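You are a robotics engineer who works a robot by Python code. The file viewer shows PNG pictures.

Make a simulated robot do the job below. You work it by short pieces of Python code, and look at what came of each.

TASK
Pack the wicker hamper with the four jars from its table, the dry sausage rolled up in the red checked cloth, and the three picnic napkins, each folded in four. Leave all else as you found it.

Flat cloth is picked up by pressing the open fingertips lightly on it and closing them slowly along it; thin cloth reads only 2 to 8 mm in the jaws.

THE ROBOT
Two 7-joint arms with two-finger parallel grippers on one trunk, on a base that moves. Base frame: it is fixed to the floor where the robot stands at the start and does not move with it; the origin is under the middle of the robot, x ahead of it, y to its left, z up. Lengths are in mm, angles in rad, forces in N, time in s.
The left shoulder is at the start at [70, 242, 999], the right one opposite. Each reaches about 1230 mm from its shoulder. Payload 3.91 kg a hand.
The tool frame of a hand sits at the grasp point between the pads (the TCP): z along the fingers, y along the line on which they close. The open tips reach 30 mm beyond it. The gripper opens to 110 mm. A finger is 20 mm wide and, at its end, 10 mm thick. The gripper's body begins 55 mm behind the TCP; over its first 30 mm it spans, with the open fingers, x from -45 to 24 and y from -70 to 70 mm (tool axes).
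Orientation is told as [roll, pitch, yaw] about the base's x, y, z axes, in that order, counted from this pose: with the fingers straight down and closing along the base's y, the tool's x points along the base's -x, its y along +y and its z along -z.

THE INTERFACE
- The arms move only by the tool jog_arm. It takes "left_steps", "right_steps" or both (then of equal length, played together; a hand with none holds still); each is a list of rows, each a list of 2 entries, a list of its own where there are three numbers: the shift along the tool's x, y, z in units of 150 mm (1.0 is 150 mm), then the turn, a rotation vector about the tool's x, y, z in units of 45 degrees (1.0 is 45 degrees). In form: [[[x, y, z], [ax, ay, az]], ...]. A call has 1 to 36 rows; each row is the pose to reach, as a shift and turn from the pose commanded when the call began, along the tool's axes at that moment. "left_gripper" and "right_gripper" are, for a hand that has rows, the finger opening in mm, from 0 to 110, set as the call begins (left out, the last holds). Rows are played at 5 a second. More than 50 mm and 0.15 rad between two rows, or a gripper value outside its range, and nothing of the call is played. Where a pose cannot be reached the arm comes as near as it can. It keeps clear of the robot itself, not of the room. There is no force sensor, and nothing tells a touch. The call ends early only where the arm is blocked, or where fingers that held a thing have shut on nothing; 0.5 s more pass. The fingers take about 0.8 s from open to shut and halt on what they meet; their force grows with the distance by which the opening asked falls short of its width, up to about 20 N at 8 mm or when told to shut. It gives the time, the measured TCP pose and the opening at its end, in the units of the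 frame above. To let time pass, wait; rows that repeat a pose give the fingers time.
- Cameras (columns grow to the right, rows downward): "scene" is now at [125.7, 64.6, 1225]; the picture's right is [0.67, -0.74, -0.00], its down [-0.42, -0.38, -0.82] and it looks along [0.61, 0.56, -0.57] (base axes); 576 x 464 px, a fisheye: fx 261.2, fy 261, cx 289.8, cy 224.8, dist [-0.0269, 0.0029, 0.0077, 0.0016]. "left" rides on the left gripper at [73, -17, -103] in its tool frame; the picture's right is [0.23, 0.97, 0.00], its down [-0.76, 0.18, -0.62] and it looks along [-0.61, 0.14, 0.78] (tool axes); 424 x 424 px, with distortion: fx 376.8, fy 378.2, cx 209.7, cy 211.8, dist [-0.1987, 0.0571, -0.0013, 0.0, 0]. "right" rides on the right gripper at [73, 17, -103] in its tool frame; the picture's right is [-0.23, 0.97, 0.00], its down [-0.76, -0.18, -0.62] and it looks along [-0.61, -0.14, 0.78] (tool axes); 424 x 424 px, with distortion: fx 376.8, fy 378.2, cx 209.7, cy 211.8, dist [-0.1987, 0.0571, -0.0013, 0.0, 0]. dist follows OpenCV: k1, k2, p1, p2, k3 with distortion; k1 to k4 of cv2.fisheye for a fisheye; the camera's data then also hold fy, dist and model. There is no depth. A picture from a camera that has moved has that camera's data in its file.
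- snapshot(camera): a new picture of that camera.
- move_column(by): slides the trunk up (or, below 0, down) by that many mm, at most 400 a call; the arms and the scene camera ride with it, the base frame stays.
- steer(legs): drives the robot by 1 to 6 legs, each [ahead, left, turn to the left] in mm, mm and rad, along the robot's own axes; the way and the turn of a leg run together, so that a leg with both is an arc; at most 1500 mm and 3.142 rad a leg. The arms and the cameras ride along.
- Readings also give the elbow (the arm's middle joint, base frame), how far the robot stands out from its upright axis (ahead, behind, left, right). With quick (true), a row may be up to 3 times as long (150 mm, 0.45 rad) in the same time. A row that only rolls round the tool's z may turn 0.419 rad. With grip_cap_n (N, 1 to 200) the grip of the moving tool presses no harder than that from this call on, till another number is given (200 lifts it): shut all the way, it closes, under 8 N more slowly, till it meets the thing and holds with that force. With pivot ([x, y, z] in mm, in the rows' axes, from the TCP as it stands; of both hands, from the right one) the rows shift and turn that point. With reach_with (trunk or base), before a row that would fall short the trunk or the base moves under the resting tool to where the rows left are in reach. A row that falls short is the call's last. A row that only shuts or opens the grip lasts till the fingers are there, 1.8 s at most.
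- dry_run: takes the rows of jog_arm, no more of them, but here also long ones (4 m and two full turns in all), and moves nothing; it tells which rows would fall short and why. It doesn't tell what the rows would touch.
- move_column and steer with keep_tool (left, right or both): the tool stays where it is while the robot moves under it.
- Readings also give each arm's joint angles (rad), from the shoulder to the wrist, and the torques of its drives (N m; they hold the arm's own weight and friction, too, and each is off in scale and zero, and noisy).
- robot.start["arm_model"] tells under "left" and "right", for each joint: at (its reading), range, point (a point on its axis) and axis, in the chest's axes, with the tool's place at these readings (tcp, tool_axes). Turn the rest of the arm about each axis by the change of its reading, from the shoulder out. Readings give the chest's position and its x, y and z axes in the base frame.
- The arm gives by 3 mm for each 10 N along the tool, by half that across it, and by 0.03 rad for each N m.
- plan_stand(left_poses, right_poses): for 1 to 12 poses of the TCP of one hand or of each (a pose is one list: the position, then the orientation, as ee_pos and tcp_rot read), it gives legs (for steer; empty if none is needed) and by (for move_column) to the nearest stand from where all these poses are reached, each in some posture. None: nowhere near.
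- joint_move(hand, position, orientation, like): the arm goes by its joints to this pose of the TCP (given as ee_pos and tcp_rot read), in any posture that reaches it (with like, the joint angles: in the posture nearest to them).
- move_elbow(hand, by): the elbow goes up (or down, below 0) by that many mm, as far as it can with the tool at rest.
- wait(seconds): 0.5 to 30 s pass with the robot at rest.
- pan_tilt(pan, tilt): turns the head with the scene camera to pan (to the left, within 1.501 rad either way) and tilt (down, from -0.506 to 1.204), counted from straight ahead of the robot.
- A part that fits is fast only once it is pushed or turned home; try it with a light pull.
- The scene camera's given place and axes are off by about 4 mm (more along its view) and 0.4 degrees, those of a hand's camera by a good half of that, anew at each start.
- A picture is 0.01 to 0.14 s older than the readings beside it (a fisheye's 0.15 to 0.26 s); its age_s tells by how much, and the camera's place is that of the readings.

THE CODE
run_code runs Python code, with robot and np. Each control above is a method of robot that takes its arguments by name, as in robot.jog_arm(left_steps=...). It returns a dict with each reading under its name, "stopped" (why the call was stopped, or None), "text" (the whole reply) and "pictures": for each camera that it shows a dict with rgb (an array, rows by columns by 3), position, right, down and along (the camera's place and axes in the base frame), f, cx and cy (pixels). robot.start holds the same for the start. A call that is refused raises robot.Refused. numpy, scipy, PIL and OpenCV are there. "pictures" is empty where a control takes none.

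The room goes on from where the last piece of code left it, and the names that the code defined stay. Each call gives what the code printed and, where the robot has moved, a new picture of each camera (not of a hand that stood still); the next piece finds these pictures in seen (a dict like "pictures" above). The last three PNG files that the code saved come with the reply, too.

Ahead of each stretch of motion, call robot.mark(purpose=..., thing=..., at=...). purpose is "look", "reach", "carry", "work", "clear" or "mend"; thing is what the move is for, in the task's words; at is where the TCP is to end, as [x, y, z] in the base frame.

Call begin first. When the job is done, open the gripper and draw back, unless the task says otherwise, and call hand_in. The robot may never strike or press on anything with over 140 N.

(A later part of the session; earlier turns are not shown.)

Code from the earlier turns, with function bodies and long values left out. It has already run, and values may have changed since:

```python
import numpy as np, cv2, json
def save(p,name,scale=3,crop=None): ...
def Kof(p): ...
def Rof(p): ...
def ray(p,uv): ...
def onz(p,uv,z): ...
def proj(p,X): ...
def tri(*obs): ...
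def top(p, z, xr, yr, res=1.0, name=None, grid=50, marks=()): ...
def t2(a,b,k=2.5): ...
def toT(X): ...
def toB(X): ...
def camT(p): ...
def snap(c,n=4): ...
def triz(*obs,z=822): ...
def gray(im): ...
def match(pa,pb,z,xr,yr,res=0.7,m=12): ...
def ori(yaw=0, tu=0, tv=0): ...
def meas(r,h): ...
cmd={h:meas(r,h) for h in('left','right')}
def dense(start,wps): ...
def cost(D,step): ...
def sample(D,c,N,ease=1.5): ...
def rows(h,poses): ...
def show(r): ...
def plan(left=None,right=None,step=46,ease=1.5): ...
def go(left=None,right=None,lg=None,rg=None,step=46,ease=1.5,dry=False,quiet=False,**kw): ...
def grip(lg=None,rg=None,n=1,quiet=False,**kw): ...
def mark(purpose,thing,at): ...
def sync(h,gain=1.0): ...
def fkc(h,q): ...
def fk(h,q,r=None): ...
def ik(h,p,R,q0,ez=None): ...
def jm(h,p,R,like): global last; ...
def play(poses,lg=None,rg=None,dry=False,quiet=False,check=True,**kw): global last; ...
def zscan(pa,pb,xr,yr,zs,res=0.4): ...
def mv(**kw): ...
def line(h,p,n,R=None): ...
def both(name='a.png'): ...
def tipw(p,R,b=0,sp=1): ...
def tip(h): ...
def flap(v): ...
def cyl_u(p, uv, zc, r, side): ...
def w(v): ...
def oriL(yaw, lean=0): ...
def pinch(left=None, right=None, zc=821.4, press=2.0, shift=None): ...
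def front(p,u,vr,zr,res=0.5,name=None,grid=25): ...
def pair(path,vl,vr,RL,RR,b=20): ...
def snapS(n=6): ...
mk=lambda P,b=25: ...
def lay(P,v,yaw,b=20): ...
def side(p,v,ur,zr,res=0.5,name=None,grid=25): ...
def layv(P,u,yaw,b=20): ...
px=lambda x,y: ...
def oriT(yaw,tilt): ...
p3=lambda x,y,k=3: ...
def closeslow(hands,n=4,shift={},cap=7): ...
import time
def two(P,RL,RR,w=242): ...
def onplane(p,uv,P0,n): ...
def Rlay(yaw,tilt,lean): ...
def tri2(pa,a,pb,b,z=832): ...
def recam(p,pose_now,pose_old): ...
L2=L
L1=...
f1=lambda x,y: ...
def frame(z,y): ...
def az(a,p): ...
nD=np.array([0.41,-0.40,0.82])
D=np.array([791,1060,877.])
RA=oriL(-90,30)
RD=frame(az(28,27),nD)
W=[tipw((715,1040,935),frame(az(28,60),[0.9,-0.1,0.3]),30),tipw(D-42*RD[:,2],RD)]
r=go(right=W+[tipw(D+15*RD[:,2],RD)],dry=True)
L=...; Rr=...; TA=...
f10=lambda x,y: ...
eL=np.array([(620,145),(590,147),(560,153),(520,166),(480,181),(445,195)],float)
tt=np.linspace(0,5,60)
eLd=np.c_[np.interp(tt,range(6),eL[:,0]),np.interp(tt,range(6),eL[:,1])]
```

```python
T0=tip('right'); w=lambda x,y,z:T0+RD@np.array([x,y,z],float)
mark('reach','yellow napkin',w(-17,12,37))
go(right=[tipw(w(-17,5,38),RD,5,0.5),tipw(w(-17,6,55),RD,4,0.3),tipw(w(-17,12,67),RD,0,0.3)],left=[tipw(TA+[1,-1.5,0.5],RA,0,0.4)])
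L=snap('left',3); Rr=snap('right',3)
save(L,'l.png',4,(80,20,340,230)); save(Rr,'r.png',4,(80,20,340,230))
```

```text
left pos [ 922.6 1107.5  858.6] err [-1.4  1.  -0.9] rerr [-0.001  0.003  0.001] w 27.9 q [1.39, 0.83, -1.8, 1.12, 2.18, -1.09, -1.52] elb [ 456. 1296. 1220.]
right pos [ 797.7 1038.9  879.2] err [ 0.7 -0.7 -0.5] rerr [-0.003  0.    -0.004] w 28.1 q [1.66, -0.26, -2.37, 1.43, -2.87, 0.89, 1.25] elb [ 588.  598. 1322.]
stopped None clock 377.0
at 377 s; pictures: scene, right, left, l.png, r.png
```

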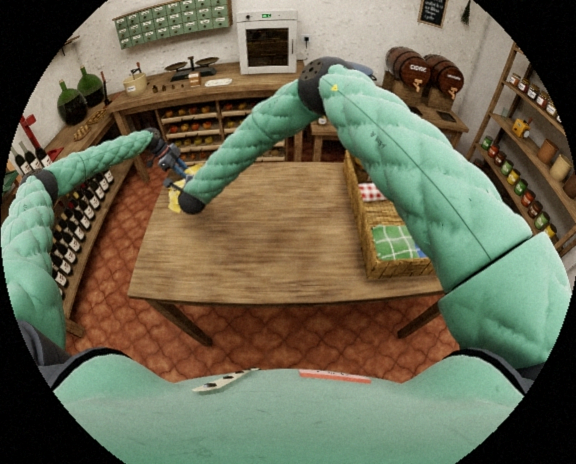

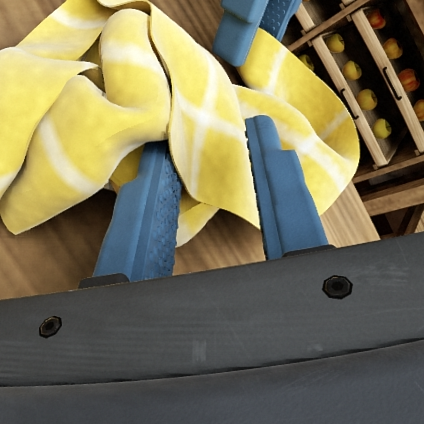

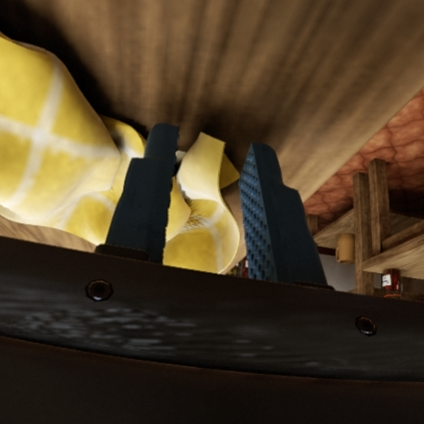

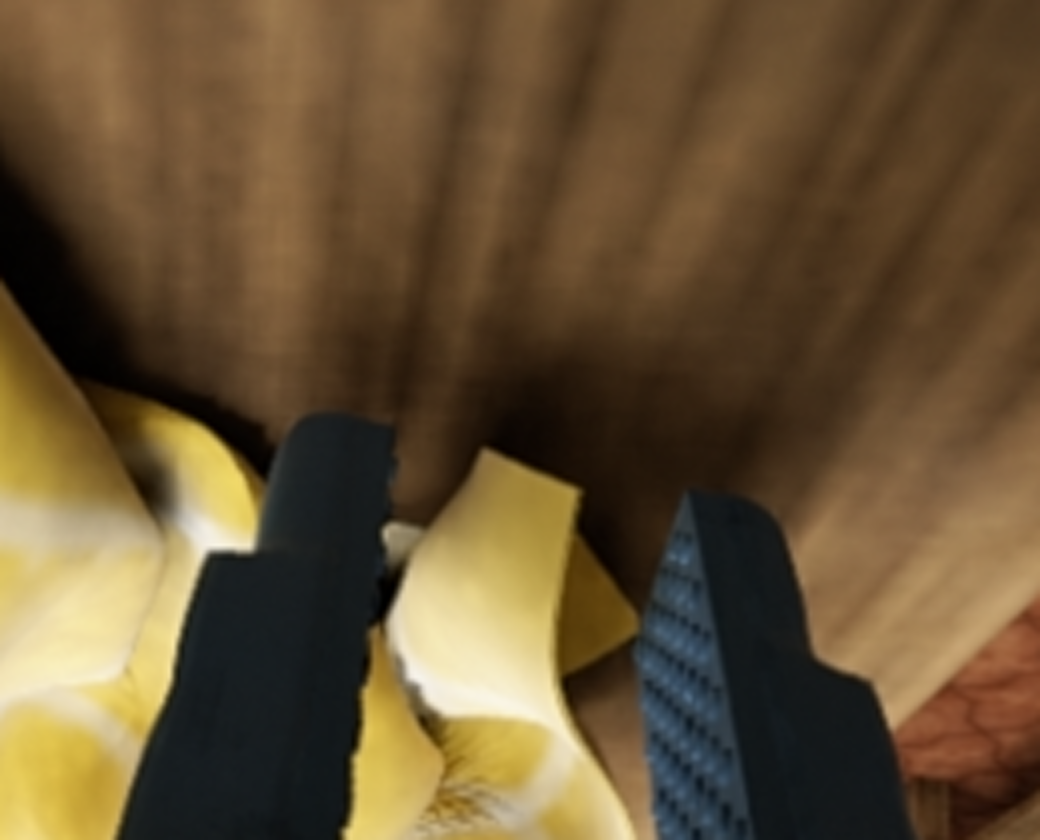

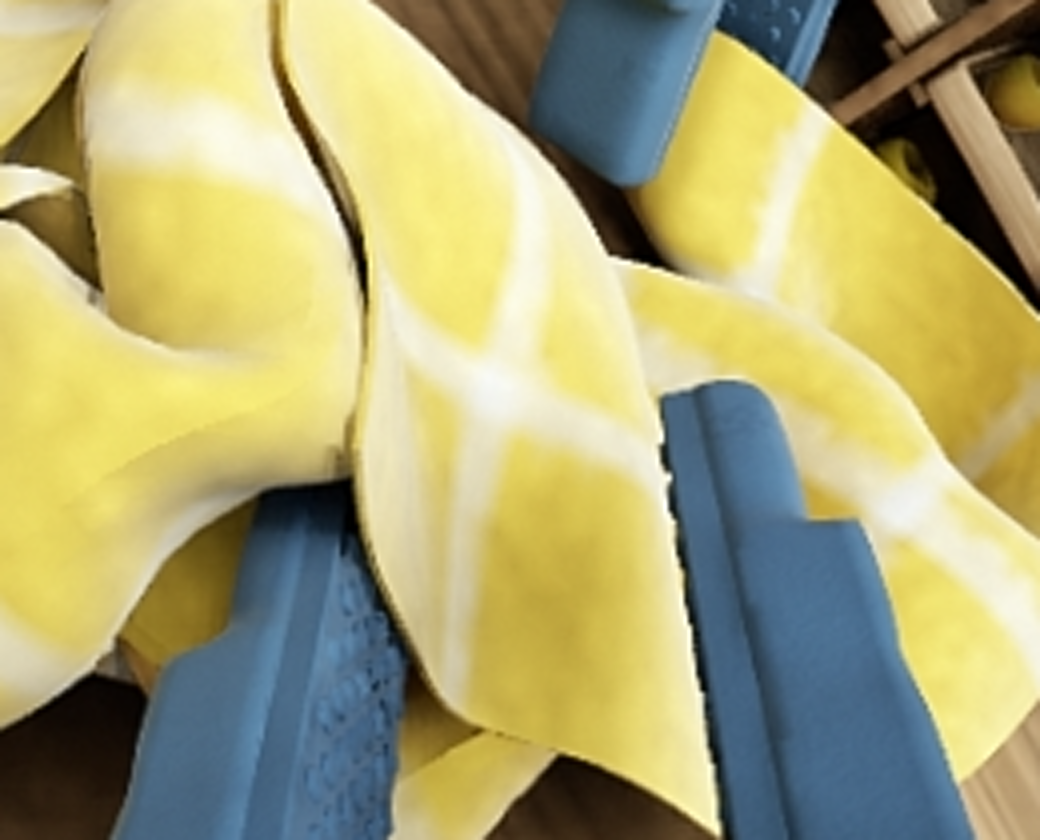

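```python
closeslow(['left','right'],n=4,shift={'right':RD@np.array([0,0,2.]),'left':RA@np.array([0,0,2.])})
mark('work','yellow napkin',tip('right')+[-25,-30,70])
go(right=[tipw(tip('right')+[-25,-30,60],RD,0,0.6)],left=[tipw(tip('left')+[0,5,70],RA,0,0.6)])
L=snap('left',2); Rr=snap('right',2)
save(L,'l.png',2,(0,0,424,290)); save(Rr,'r.png',2,(0,0,424,290))
```

```text
left pos [ 923.5 1106.8  857.3] err [-0.5  1.3 -0.4] rerr [-0.001  0.003  0.   ] w 1.9 q [1.38, 0.83, -1.79, 1.11, 2.18, -1.09, -1.52] elb [ 457. 1294. 1218.]
right pos [ 799.1 1040.1  877.9] err [ 0.5 -0.4 -0.9] rerr [-0.004  0.003 -0.001] w 2.1 q [1.67, -0.26, -2.37, 1.43, -2.87, 0.88, 1.26] elb [ 587.  600. 1322.]
stopped None clock 380.4
left pos [ 922.9 1112.   927.1] err [-1.1  1.5 -0.6] rerr [-0.001  0.003  0.   ] w 1.9 q [1.48, 0.88, -1.81, 1.18, 2.17, -1.15, -1.46] elb [ 446. 1312. 1253.]
right pos [ 774.6 1010.   938.3] err [ 1.  -0.4 -0.5] rerr [-0.004  0.003 -0.001] w 2.1 q [1.7, -0.12, -2.22, 1.61, -2.86, 0.97, 1.11] elb [ 603.  529. 1339.]
stopped None clock 381.7
at 382 s; pictures: scene, right, left, l.png, r.png
```

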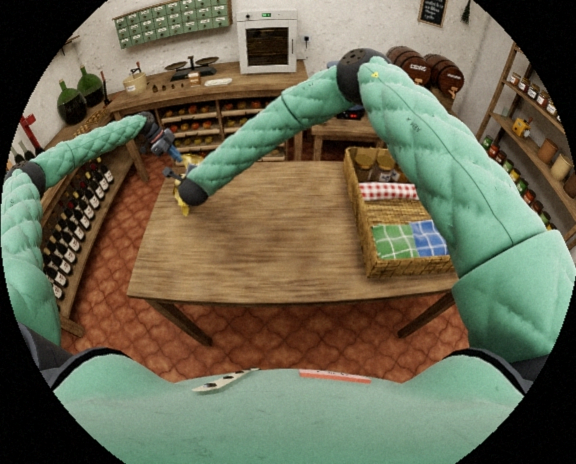

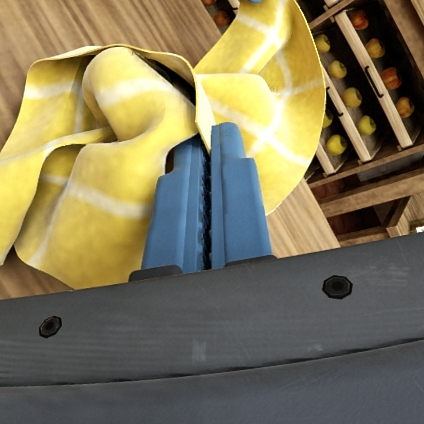

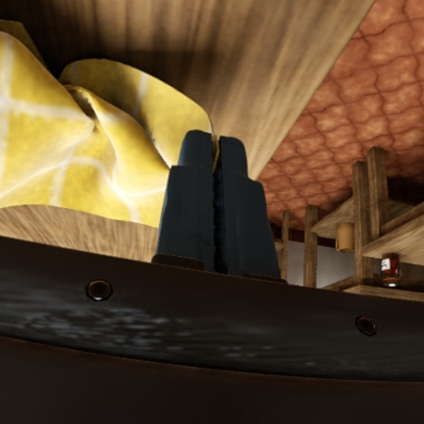

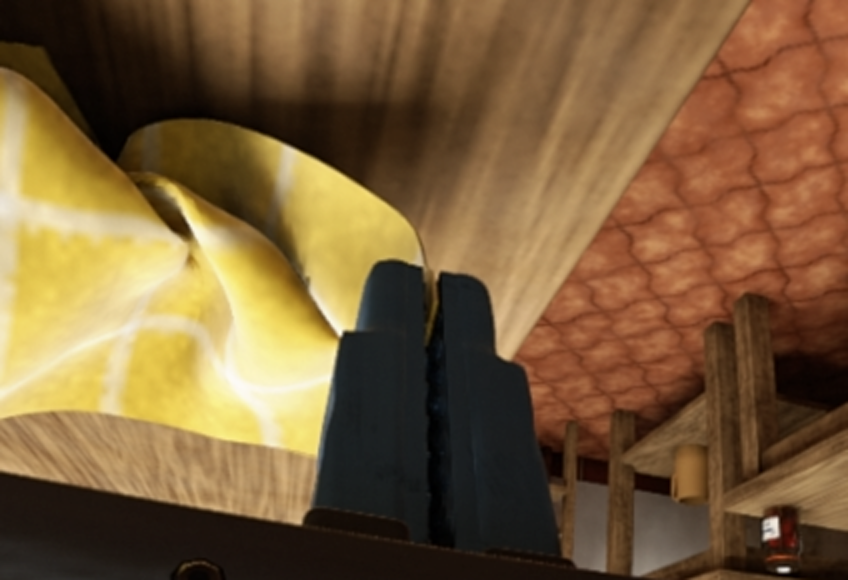

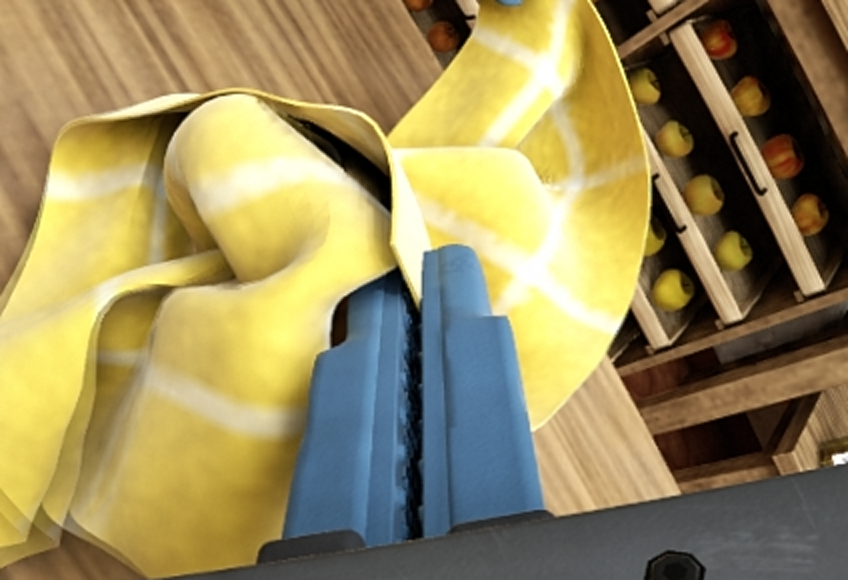

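```python
RR=oriL(55,18); RL=ori(-90)
Wl=[tipw((880,1075,1080),oriL(-95,15),60),tipw((600,846,1155),RL)]
Wr=[tipw((700,900,1075),oriL(0,5),60),tipw((600,578,1155),RR)]
ps=plan(Wl,Wr,42)
print([int(np.linalg.norm((a[0]+30*a[1][:,2])-(b[0]+30*b[1][:,2]))) for a,b in zip(ps['left'],ps['right'])])
r=play(ps,dry=True)
```

```text
[148, 150, 154, 159, 166, 173, 178, 176, 168, 156, 142, 129, 119, 114, 118, 134, 153, 172, 193, 214, 236, 257, 268]
23 every row is in reach
at 383 s; pictures: scene
```

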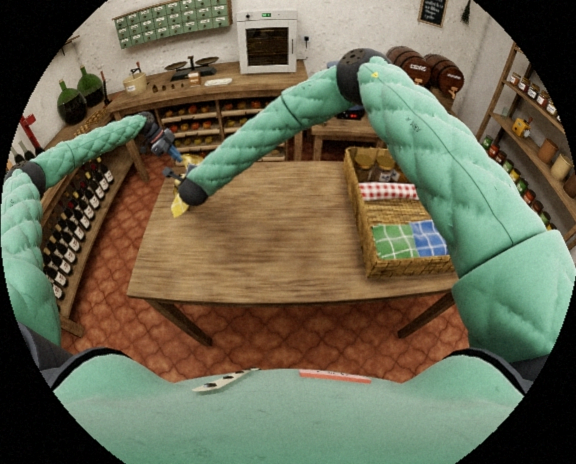

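```python
def plan2(Wl,Wr,step=46,ease=1.5):
    Dl,Dr=dense(cmd['left'],Wl),dense(cmd['right'],Wr); assert len(Dl)==len(Dr)
    c=np.r_[0,np.cumsum(np.maximum(np.diff(cost(Dl,step)),np.diff(cost(Dr,step))))]
    N=int(np.ceil(c[-1]+ease*0.8)); return dict(left=sample(Dl,c,N,ease),right=sample(Dr,c,N,ease))
ps=plan2(Wl,Wr,42)
d=[int(np.linalg.norm((a[0]+30*a[1][:,2])-(b[0]+30*b[1][:,2]))) for a,b in zip(ps['left'],ps['right'])]; print(d)
assert max(d)<275
mark('work','yellow napkin',ps['right'][-1][0])
play(ps)
time.sleep(2.5)
S=snapS(3)
front(S,600,(520,900),(800,1220),0.45,'front.png')
L,Rr=both('cur.png')
```

```text
[150, 156, 162, 169, 176, 183, 191, 198, 206, 214, 222, 229, 236, 241, 245, 244, 241, 240, 241, 244, 249, 255, 263, 268]
left pos [ 599.8  843.4 1185.1] err [-0.2 -2.6  0.1] rerr [-0.002  0.007  0.004] w 1.9 q [2.03, 0.87, -1.91, 2.22, 1.81, -1.4, -0.28] elb [ 417. 1310. 1452.]
right pos [ 594.9  568.7 1183.5] err [ 0.2 -1.7 -0. ] rerr [ 0.002 -0.001  0.   ] w 2.1 q [2.21, 0.8, -2.12, 2.31, -1.43, 0.96, -2.7] elb [ 402.   67. 1518.]
stopped None clock 388.1
at 390 s; pictures: scene, right, left, front.png, cur.png
```

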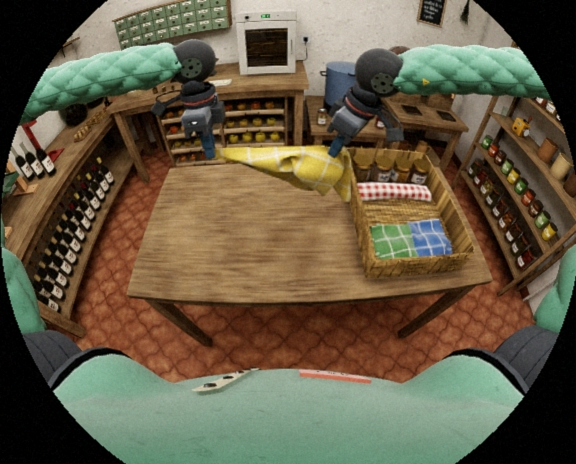

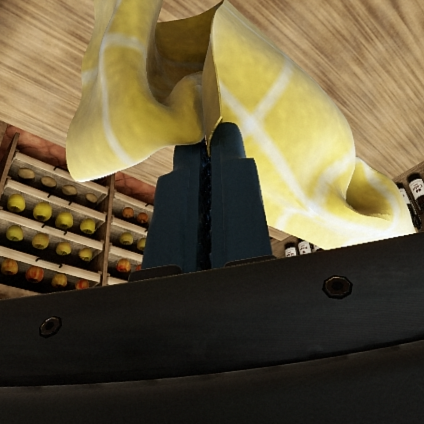

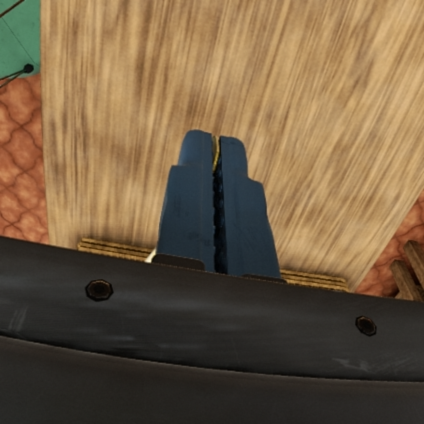

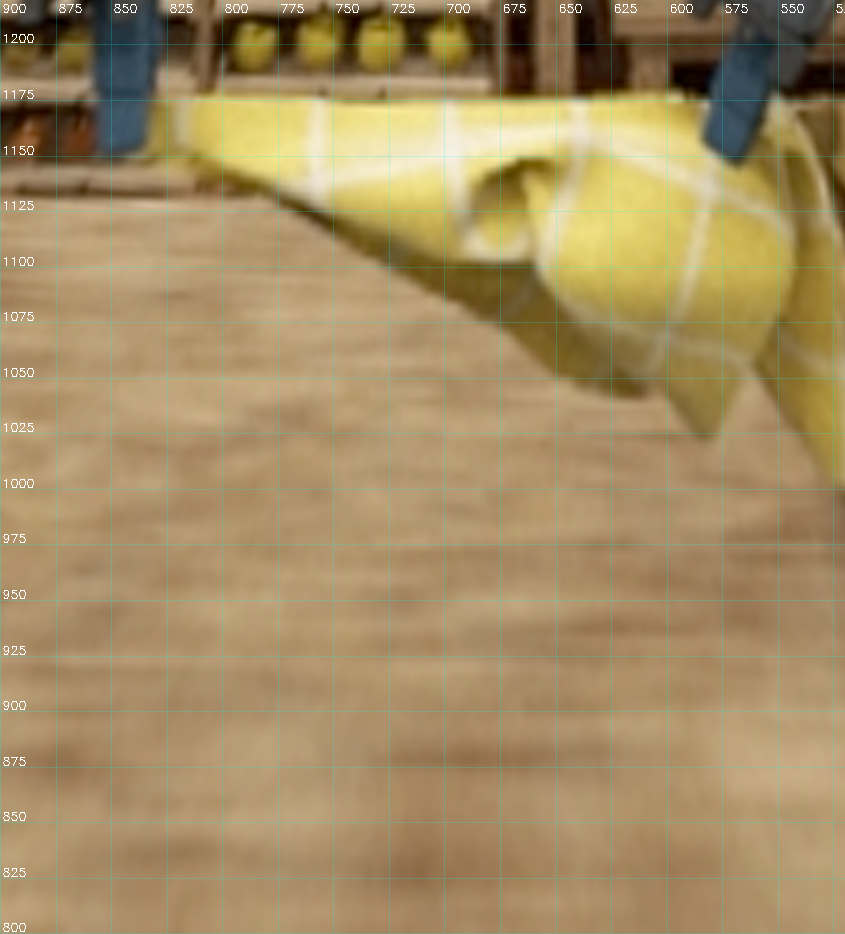

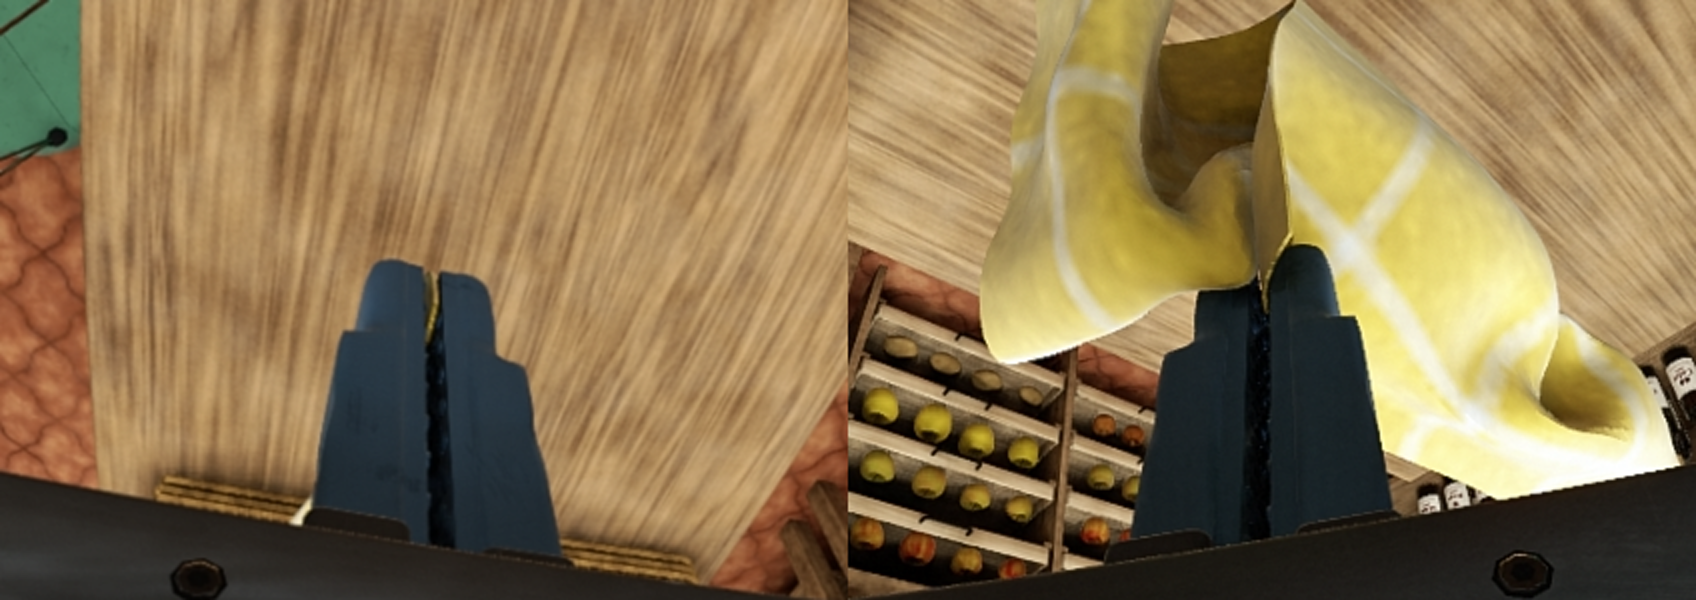

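```python
for yw,th in [(75,75),(90,80),(60,75)]:
    Wl=[tipw((600,828,1232),RL,60),tipw((600,790,1285),RL)]
    Wr=[tipw((600,622,1052),oriL((55+yw)/2,(18+th)/2),60),tipw((600,738,1014),oriL(yw,th))]
    ps=plan2(Wl,Wr,36)
    d=[int(np.linalg.norm((a[0]+30*a[1][:,2])-(b[0]+30*b[1][:,2]))) for a,b in zip(ps['left'],ps['right'])]; print(d)
    play(ps,dry=True)
```

```text
[261, 253, 254, 256, 258, 259, 261, 269, 275]
9 every row is in reach
[262, 255, 253, 254, 256, 258, 258, 259, 262, 270, 275]
11 every row is in reach
[261, 253, 254, 256, 258, 259, 261, 269, 275]
9 every row is in reach
at 390 s; pictures: scene
```

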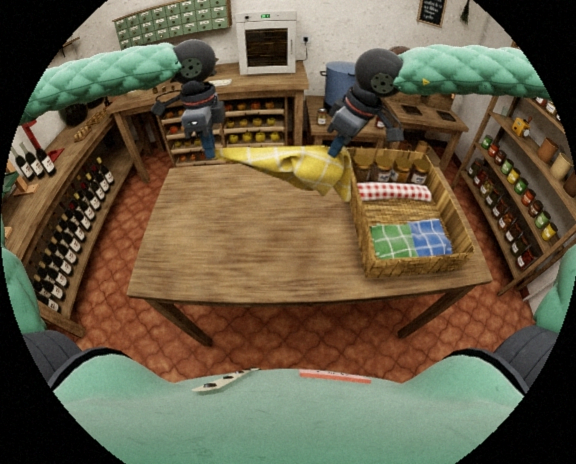

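```python
yw,th=80,78
Wl=[tipw((600,828,1232),oriL(-90,-12),60),tipw((600,790,1285),oriL(-90,-25))]
Wr=[tipw((600,622,1055),oriL((55+yw)/2,(18+th)/2),60),tipw((600,745,1022),oriL(yw,th))]
ps=plan2(Wl,Wr,30)
mark('mend','yellow napkin',ps['right'][-1][0])
play(ps,quiet=True)
time.sleep(1.0)
S=snapS(2); front(S,600,(600,920),(800,1320),0.6,'front0.png')
grip(rg=40,n=2)
time.sleep(2.5)
S=snapS(2); front(S,600,(600,920),(800,1320),0.6,'front.png')
L,Rr=both('cur.png')
```

```text
left pos [ 600.7  775.6 1312.7] err [ 0.7 -1.7  0.5] rerr [0.004 0.006 0.005] w 1.9 q [2.22, 0.55, -1.9, 2.07, 1.99, -1.79, -0.19] elb [ 462. 1172. 1578.]
right pos [ 595.3  716.1 1028. ] err [ 0.4 -0.  -0.2] rerr [-0.     0.    -0.004] w 40.1 q [1.26, 0.84, -1.72, 2.2, -2.46, 0.04, -2.66] elb [ 439.   57. 1175.]
stopped None clock 395.2
at 396 s; pictures: scene, right, left, front0.png, front.png, cur.png
```

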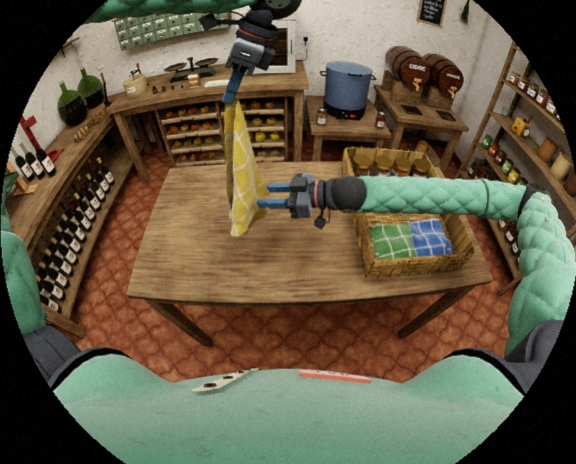

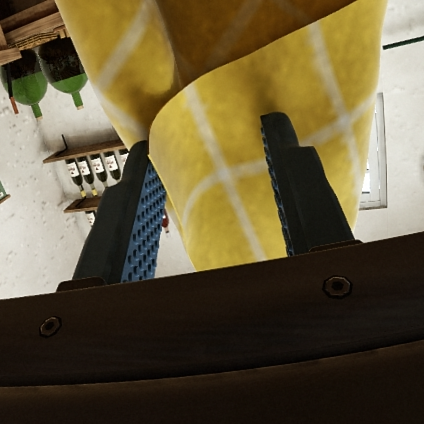

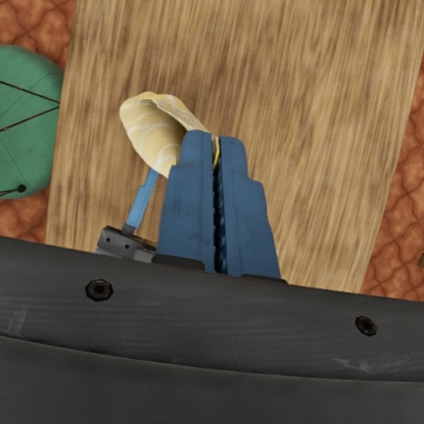

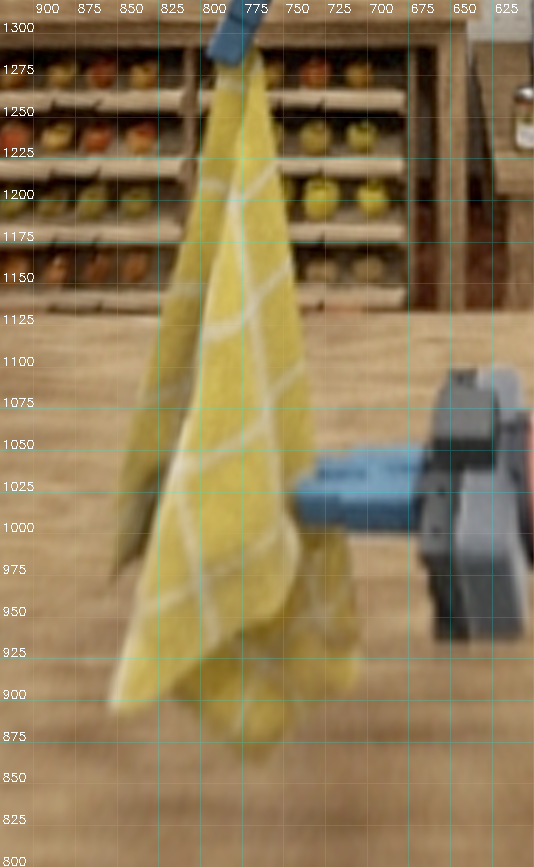

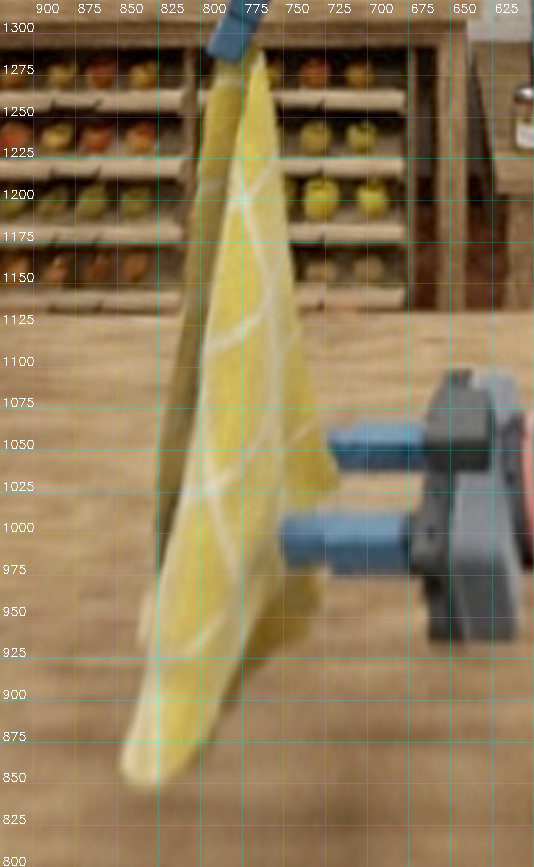

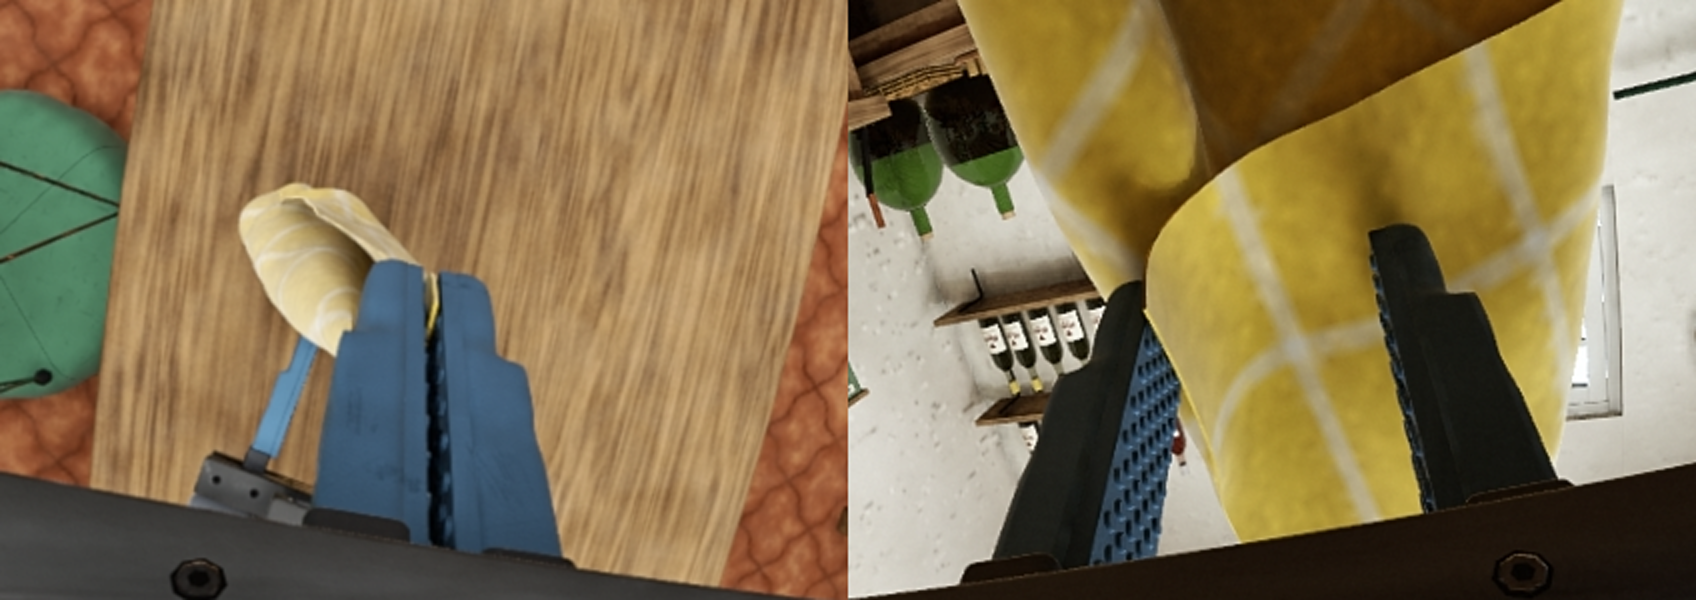

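```python
Rr=snap('right',4); S=snapS(6)
im=(255*(Rr['rgb']/255.)**0.7).astype(np.uint8)
save(im,'r.png',5,(70,0,330,240))
save(S,'s.png',12,(215,150,305,240))
Rk=cmd['right'][1]; T=tip('right')
for y in (-20,-15,-10,0):
    X=onplane(Rr,(148.5,156),T+y*Rk[:,1],Rk[:,1]); print(y,(Rk.T@(X-T)).round(1),X.round(),proj(S,X).round(1))
for P_ in [(10,-20,0),(-10,-20,0),(10,20,0),(-10,20,0)]: print(P_,proj(Rr,T+Rk@np.array(P_,float)).round())
```

```text
-20 [ 14.1 -20.  -20.7] [ 616.  719. 1013.] [269.2 194.2]
-15 [ 22.2 -15.  -36.3] [ 608.  703. 1008.] [275.3 197.5]
-10 [ 30.3 -10.  -51.9] [ 600.  687. 1003.] [281.4 200.9]
0 [ 46.6   0.  -83.1] [584. 655. 994.] [293.7 207.7]
(10, -20, 0) [159. 138.]
(-10, -20, 0) [173. 179.]
(10, 20, 0) [258. 118.]
(-10, 20, 0) [266. 161.]
at 396 s; pictures: r.png, s.png
```

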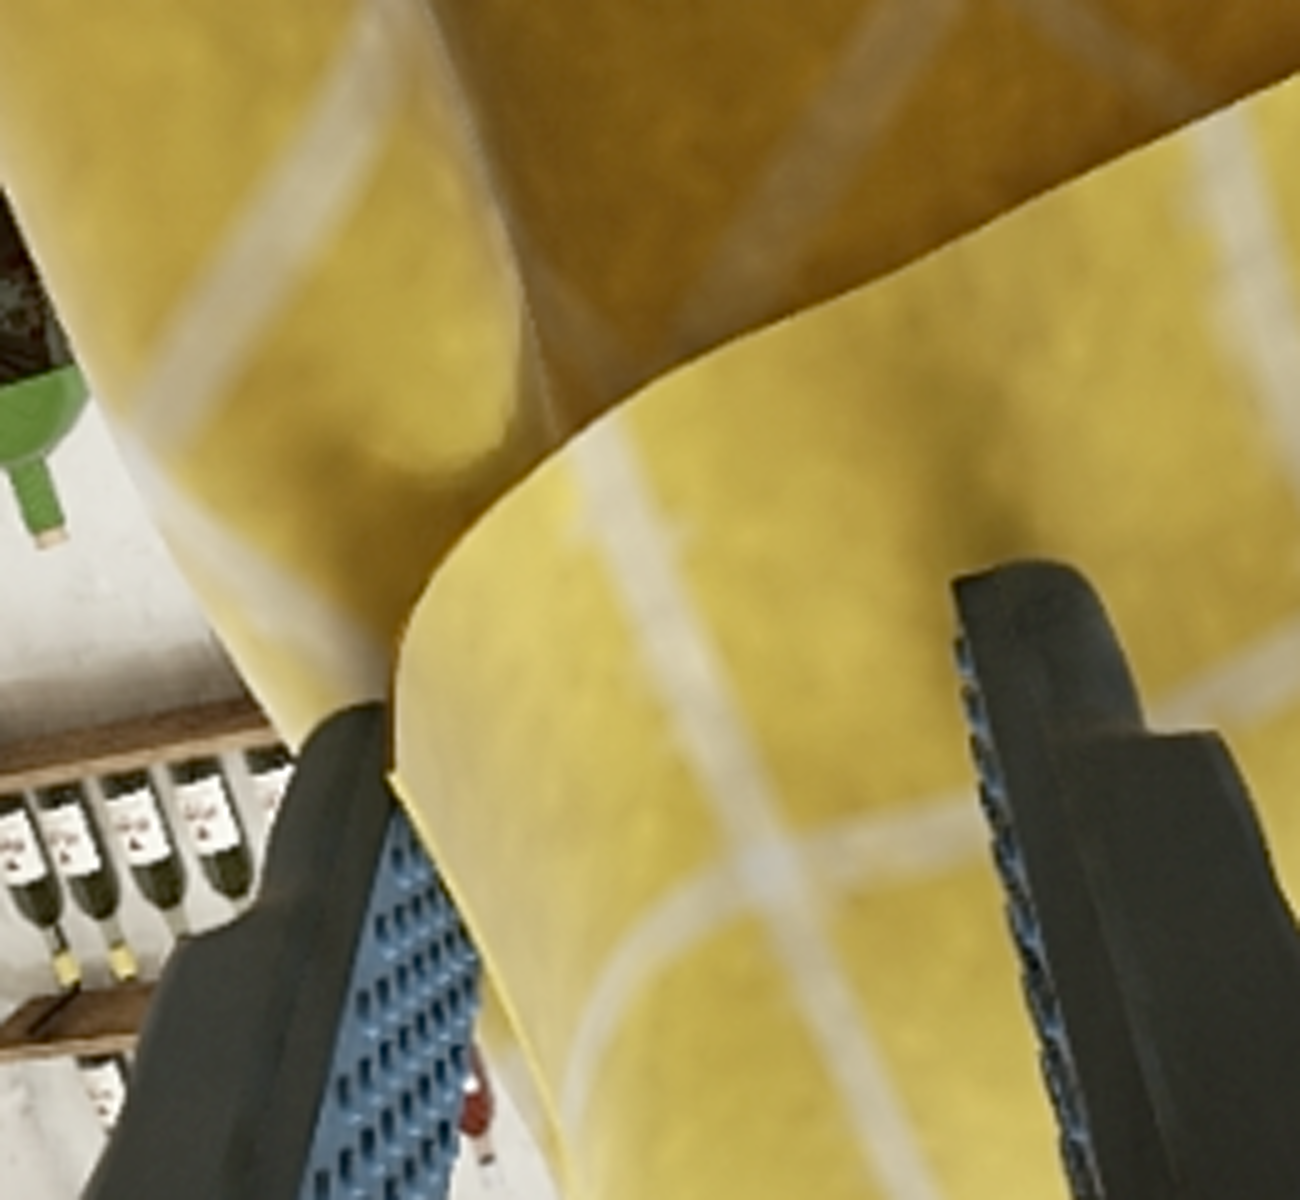

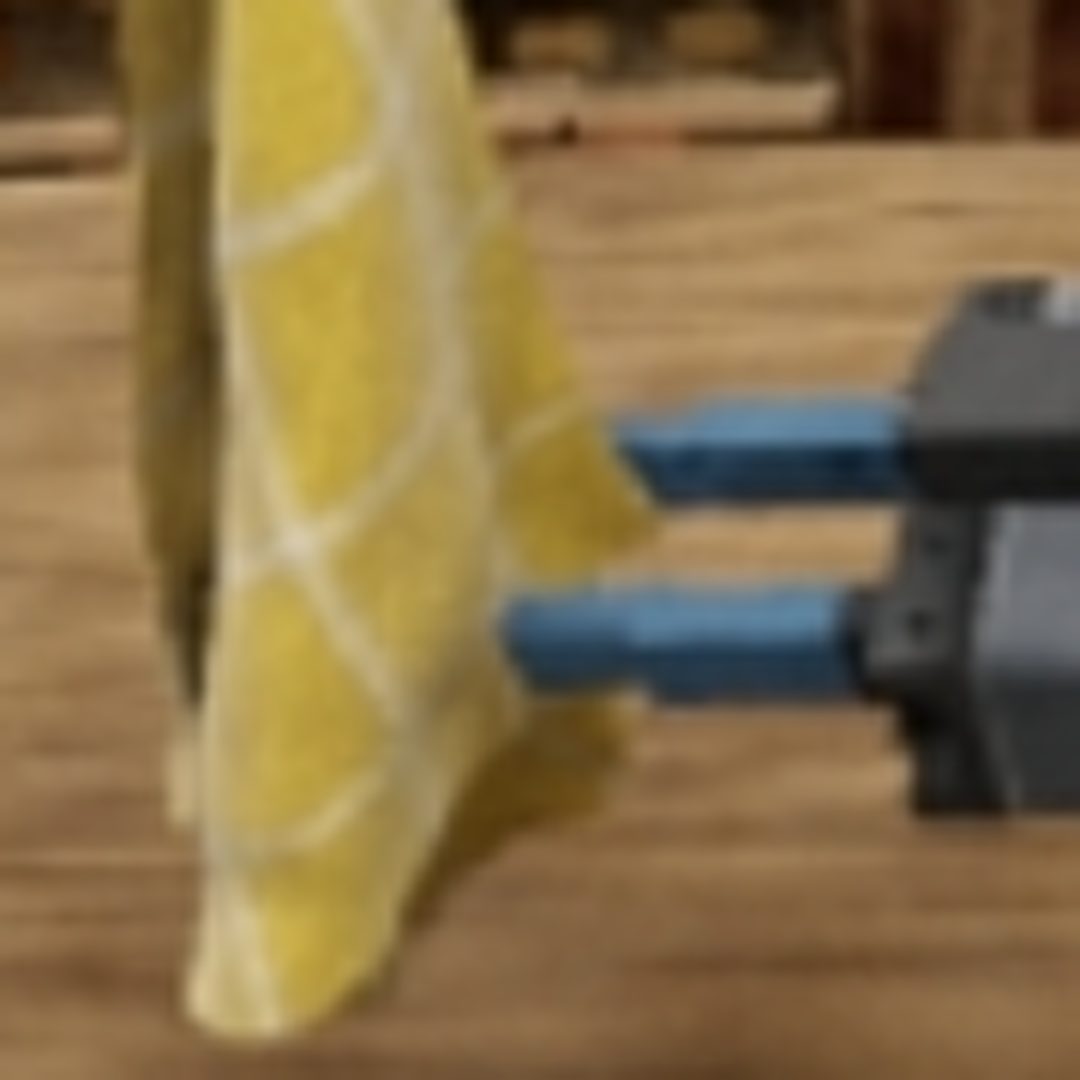

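```python
mark('mend','yellow napkin',cmd['right'][0]+Rk@np.array([6,4,0.]))
closeslow(['right'],n=5,shift={'right':Rk@np.array([6,4,0.])})
Rr=snap('right',2); save(Rr,'r0.png',2,(0,0,424,290))
mark('work','yellow napkin',(600,640,1075))
ps=plan2([tipw((600,815,1255),oriL(-90,-15))],[tipw((598,660,1050),oriL(72,58))],26)
play(ps,quiet=True)
time.sleep(1)
Rr=snap('right',2); save(Rr,'r.png',2,(0,0,424,290))
S=snapS(2); front(S,600,(560,920),(800,1320),0.6,'front.png');
```

```text
left pos [ 600.6  775.4 1312.8] err [ 0.6 -1.9  0.6] rerr [0.004 0.006 0.005] w 1.9 q [2.22, 0.55, -1.9, 2.07, 1.99, -1.79, -0.19] elb [ 462. 1172. 1578.]
right pos [ 591.   715.3 1021.8] err [ 0.3 -0.2 -0.6] rerr [-0.001 -0.001 -0.001] w 1.9 q [1.25, 0.84, -1.72, 2.2, -2.46, 0.04, -2.66] elb [ 437.   56. 1170.]
stopped None clock 398.2
at 402 s; pictures: scene, right, left, r0.png, r.png, front.png
```

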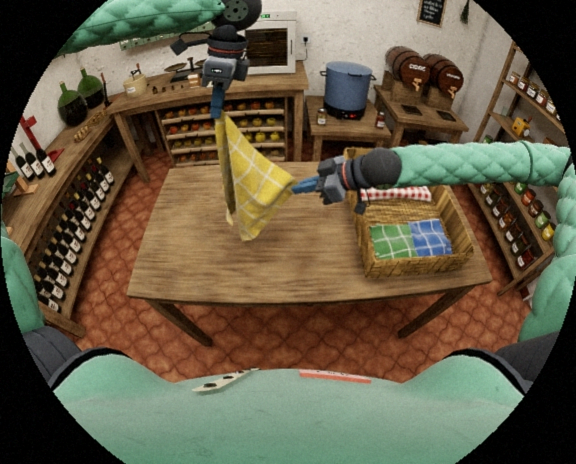

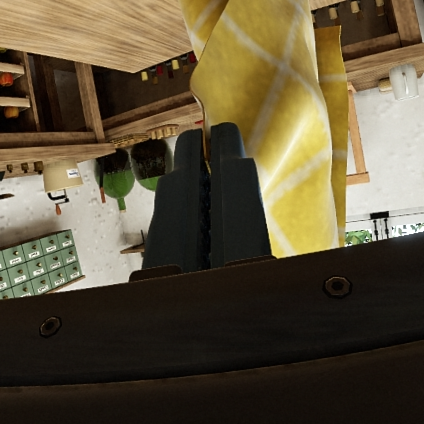

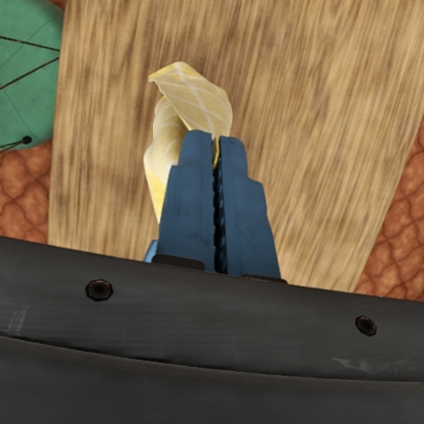

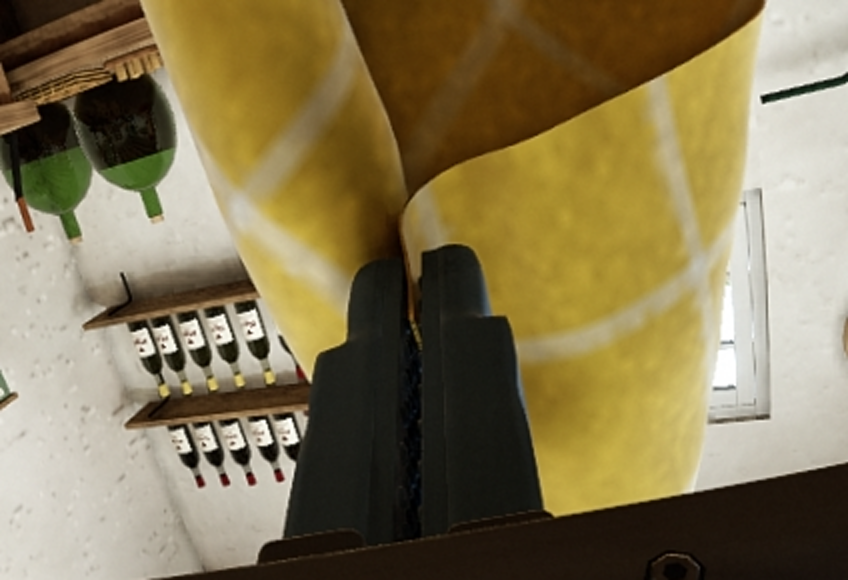

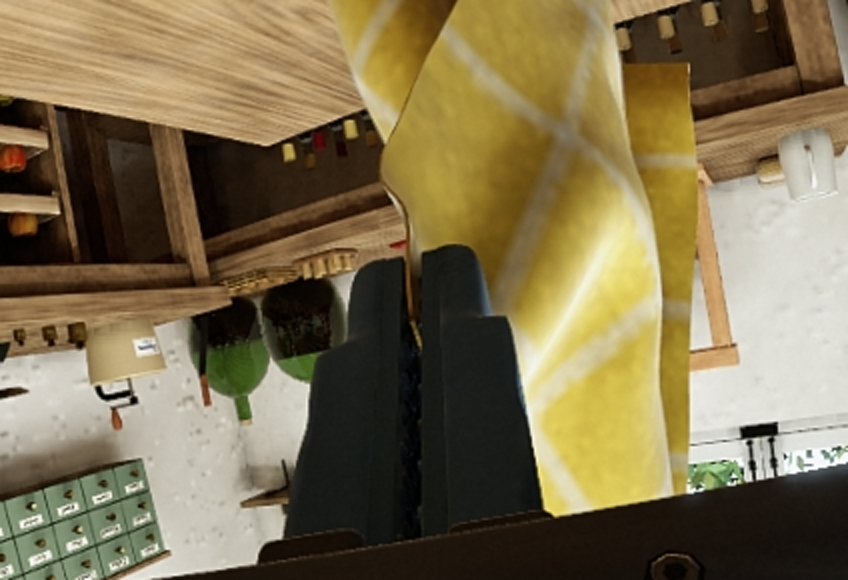

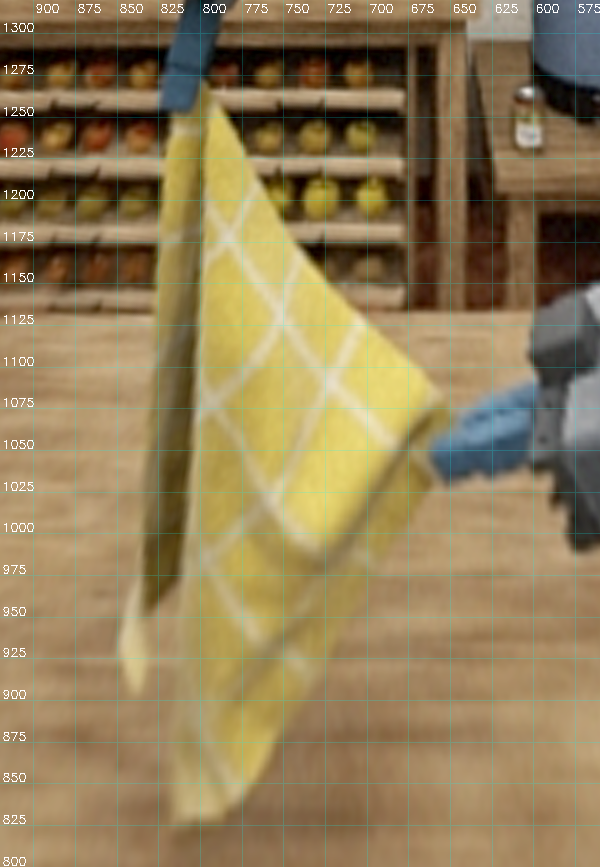

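```python
RR=oriL(60,18); RL=ori(-90)
ps=plan2([tipw((600,838,1215),oriL(-90,-6),40),tipw((600,853,1160),RL)],[tipw((600,598,1100),oriL(66,38),40),tipw((600,571,1160),RR)],26)
print([int(np.linalg.norm((a[0]+30*a[1][:,2])-(b[0]+30*b[1][:,2]))) for a,b in zip(ps['left'],ps['right'])])
mark('work','yellow napkin',ps['right'][-1][0])
play(ps)
time.sleep(2.5)
S=snapS(3)
front(S,600,(520,900),(800,1220),0.45,'front.png')
L,Rr=both('cur.png')
```

```text
[254, 253, 256, 261, 266, 275, 282]
left pos [ 600.2  852.8 1188.6] err [ 0.2 -0.2 -1.4] rerr [0.002 0.003 0.004] w 1.9 q [2.03, 0.88, -1.91, 2.22, 1.81, -1.42, -0.29] elb [ 411. 1315. 1451.]
right pos [ 595.4  563.5 1188.2] err [ 0.   0.5 -0.3] rerr [-0.001  0.001  0.001] w 1.9 q [2.2, 0.83, -2.11, 2.3, -1.39, 0.97, -2.83] elb [ 396.   58. 1512.]
stopped None clock 405.3
at 407 s; pictures: scene, right, left, front.png, cur.png
```

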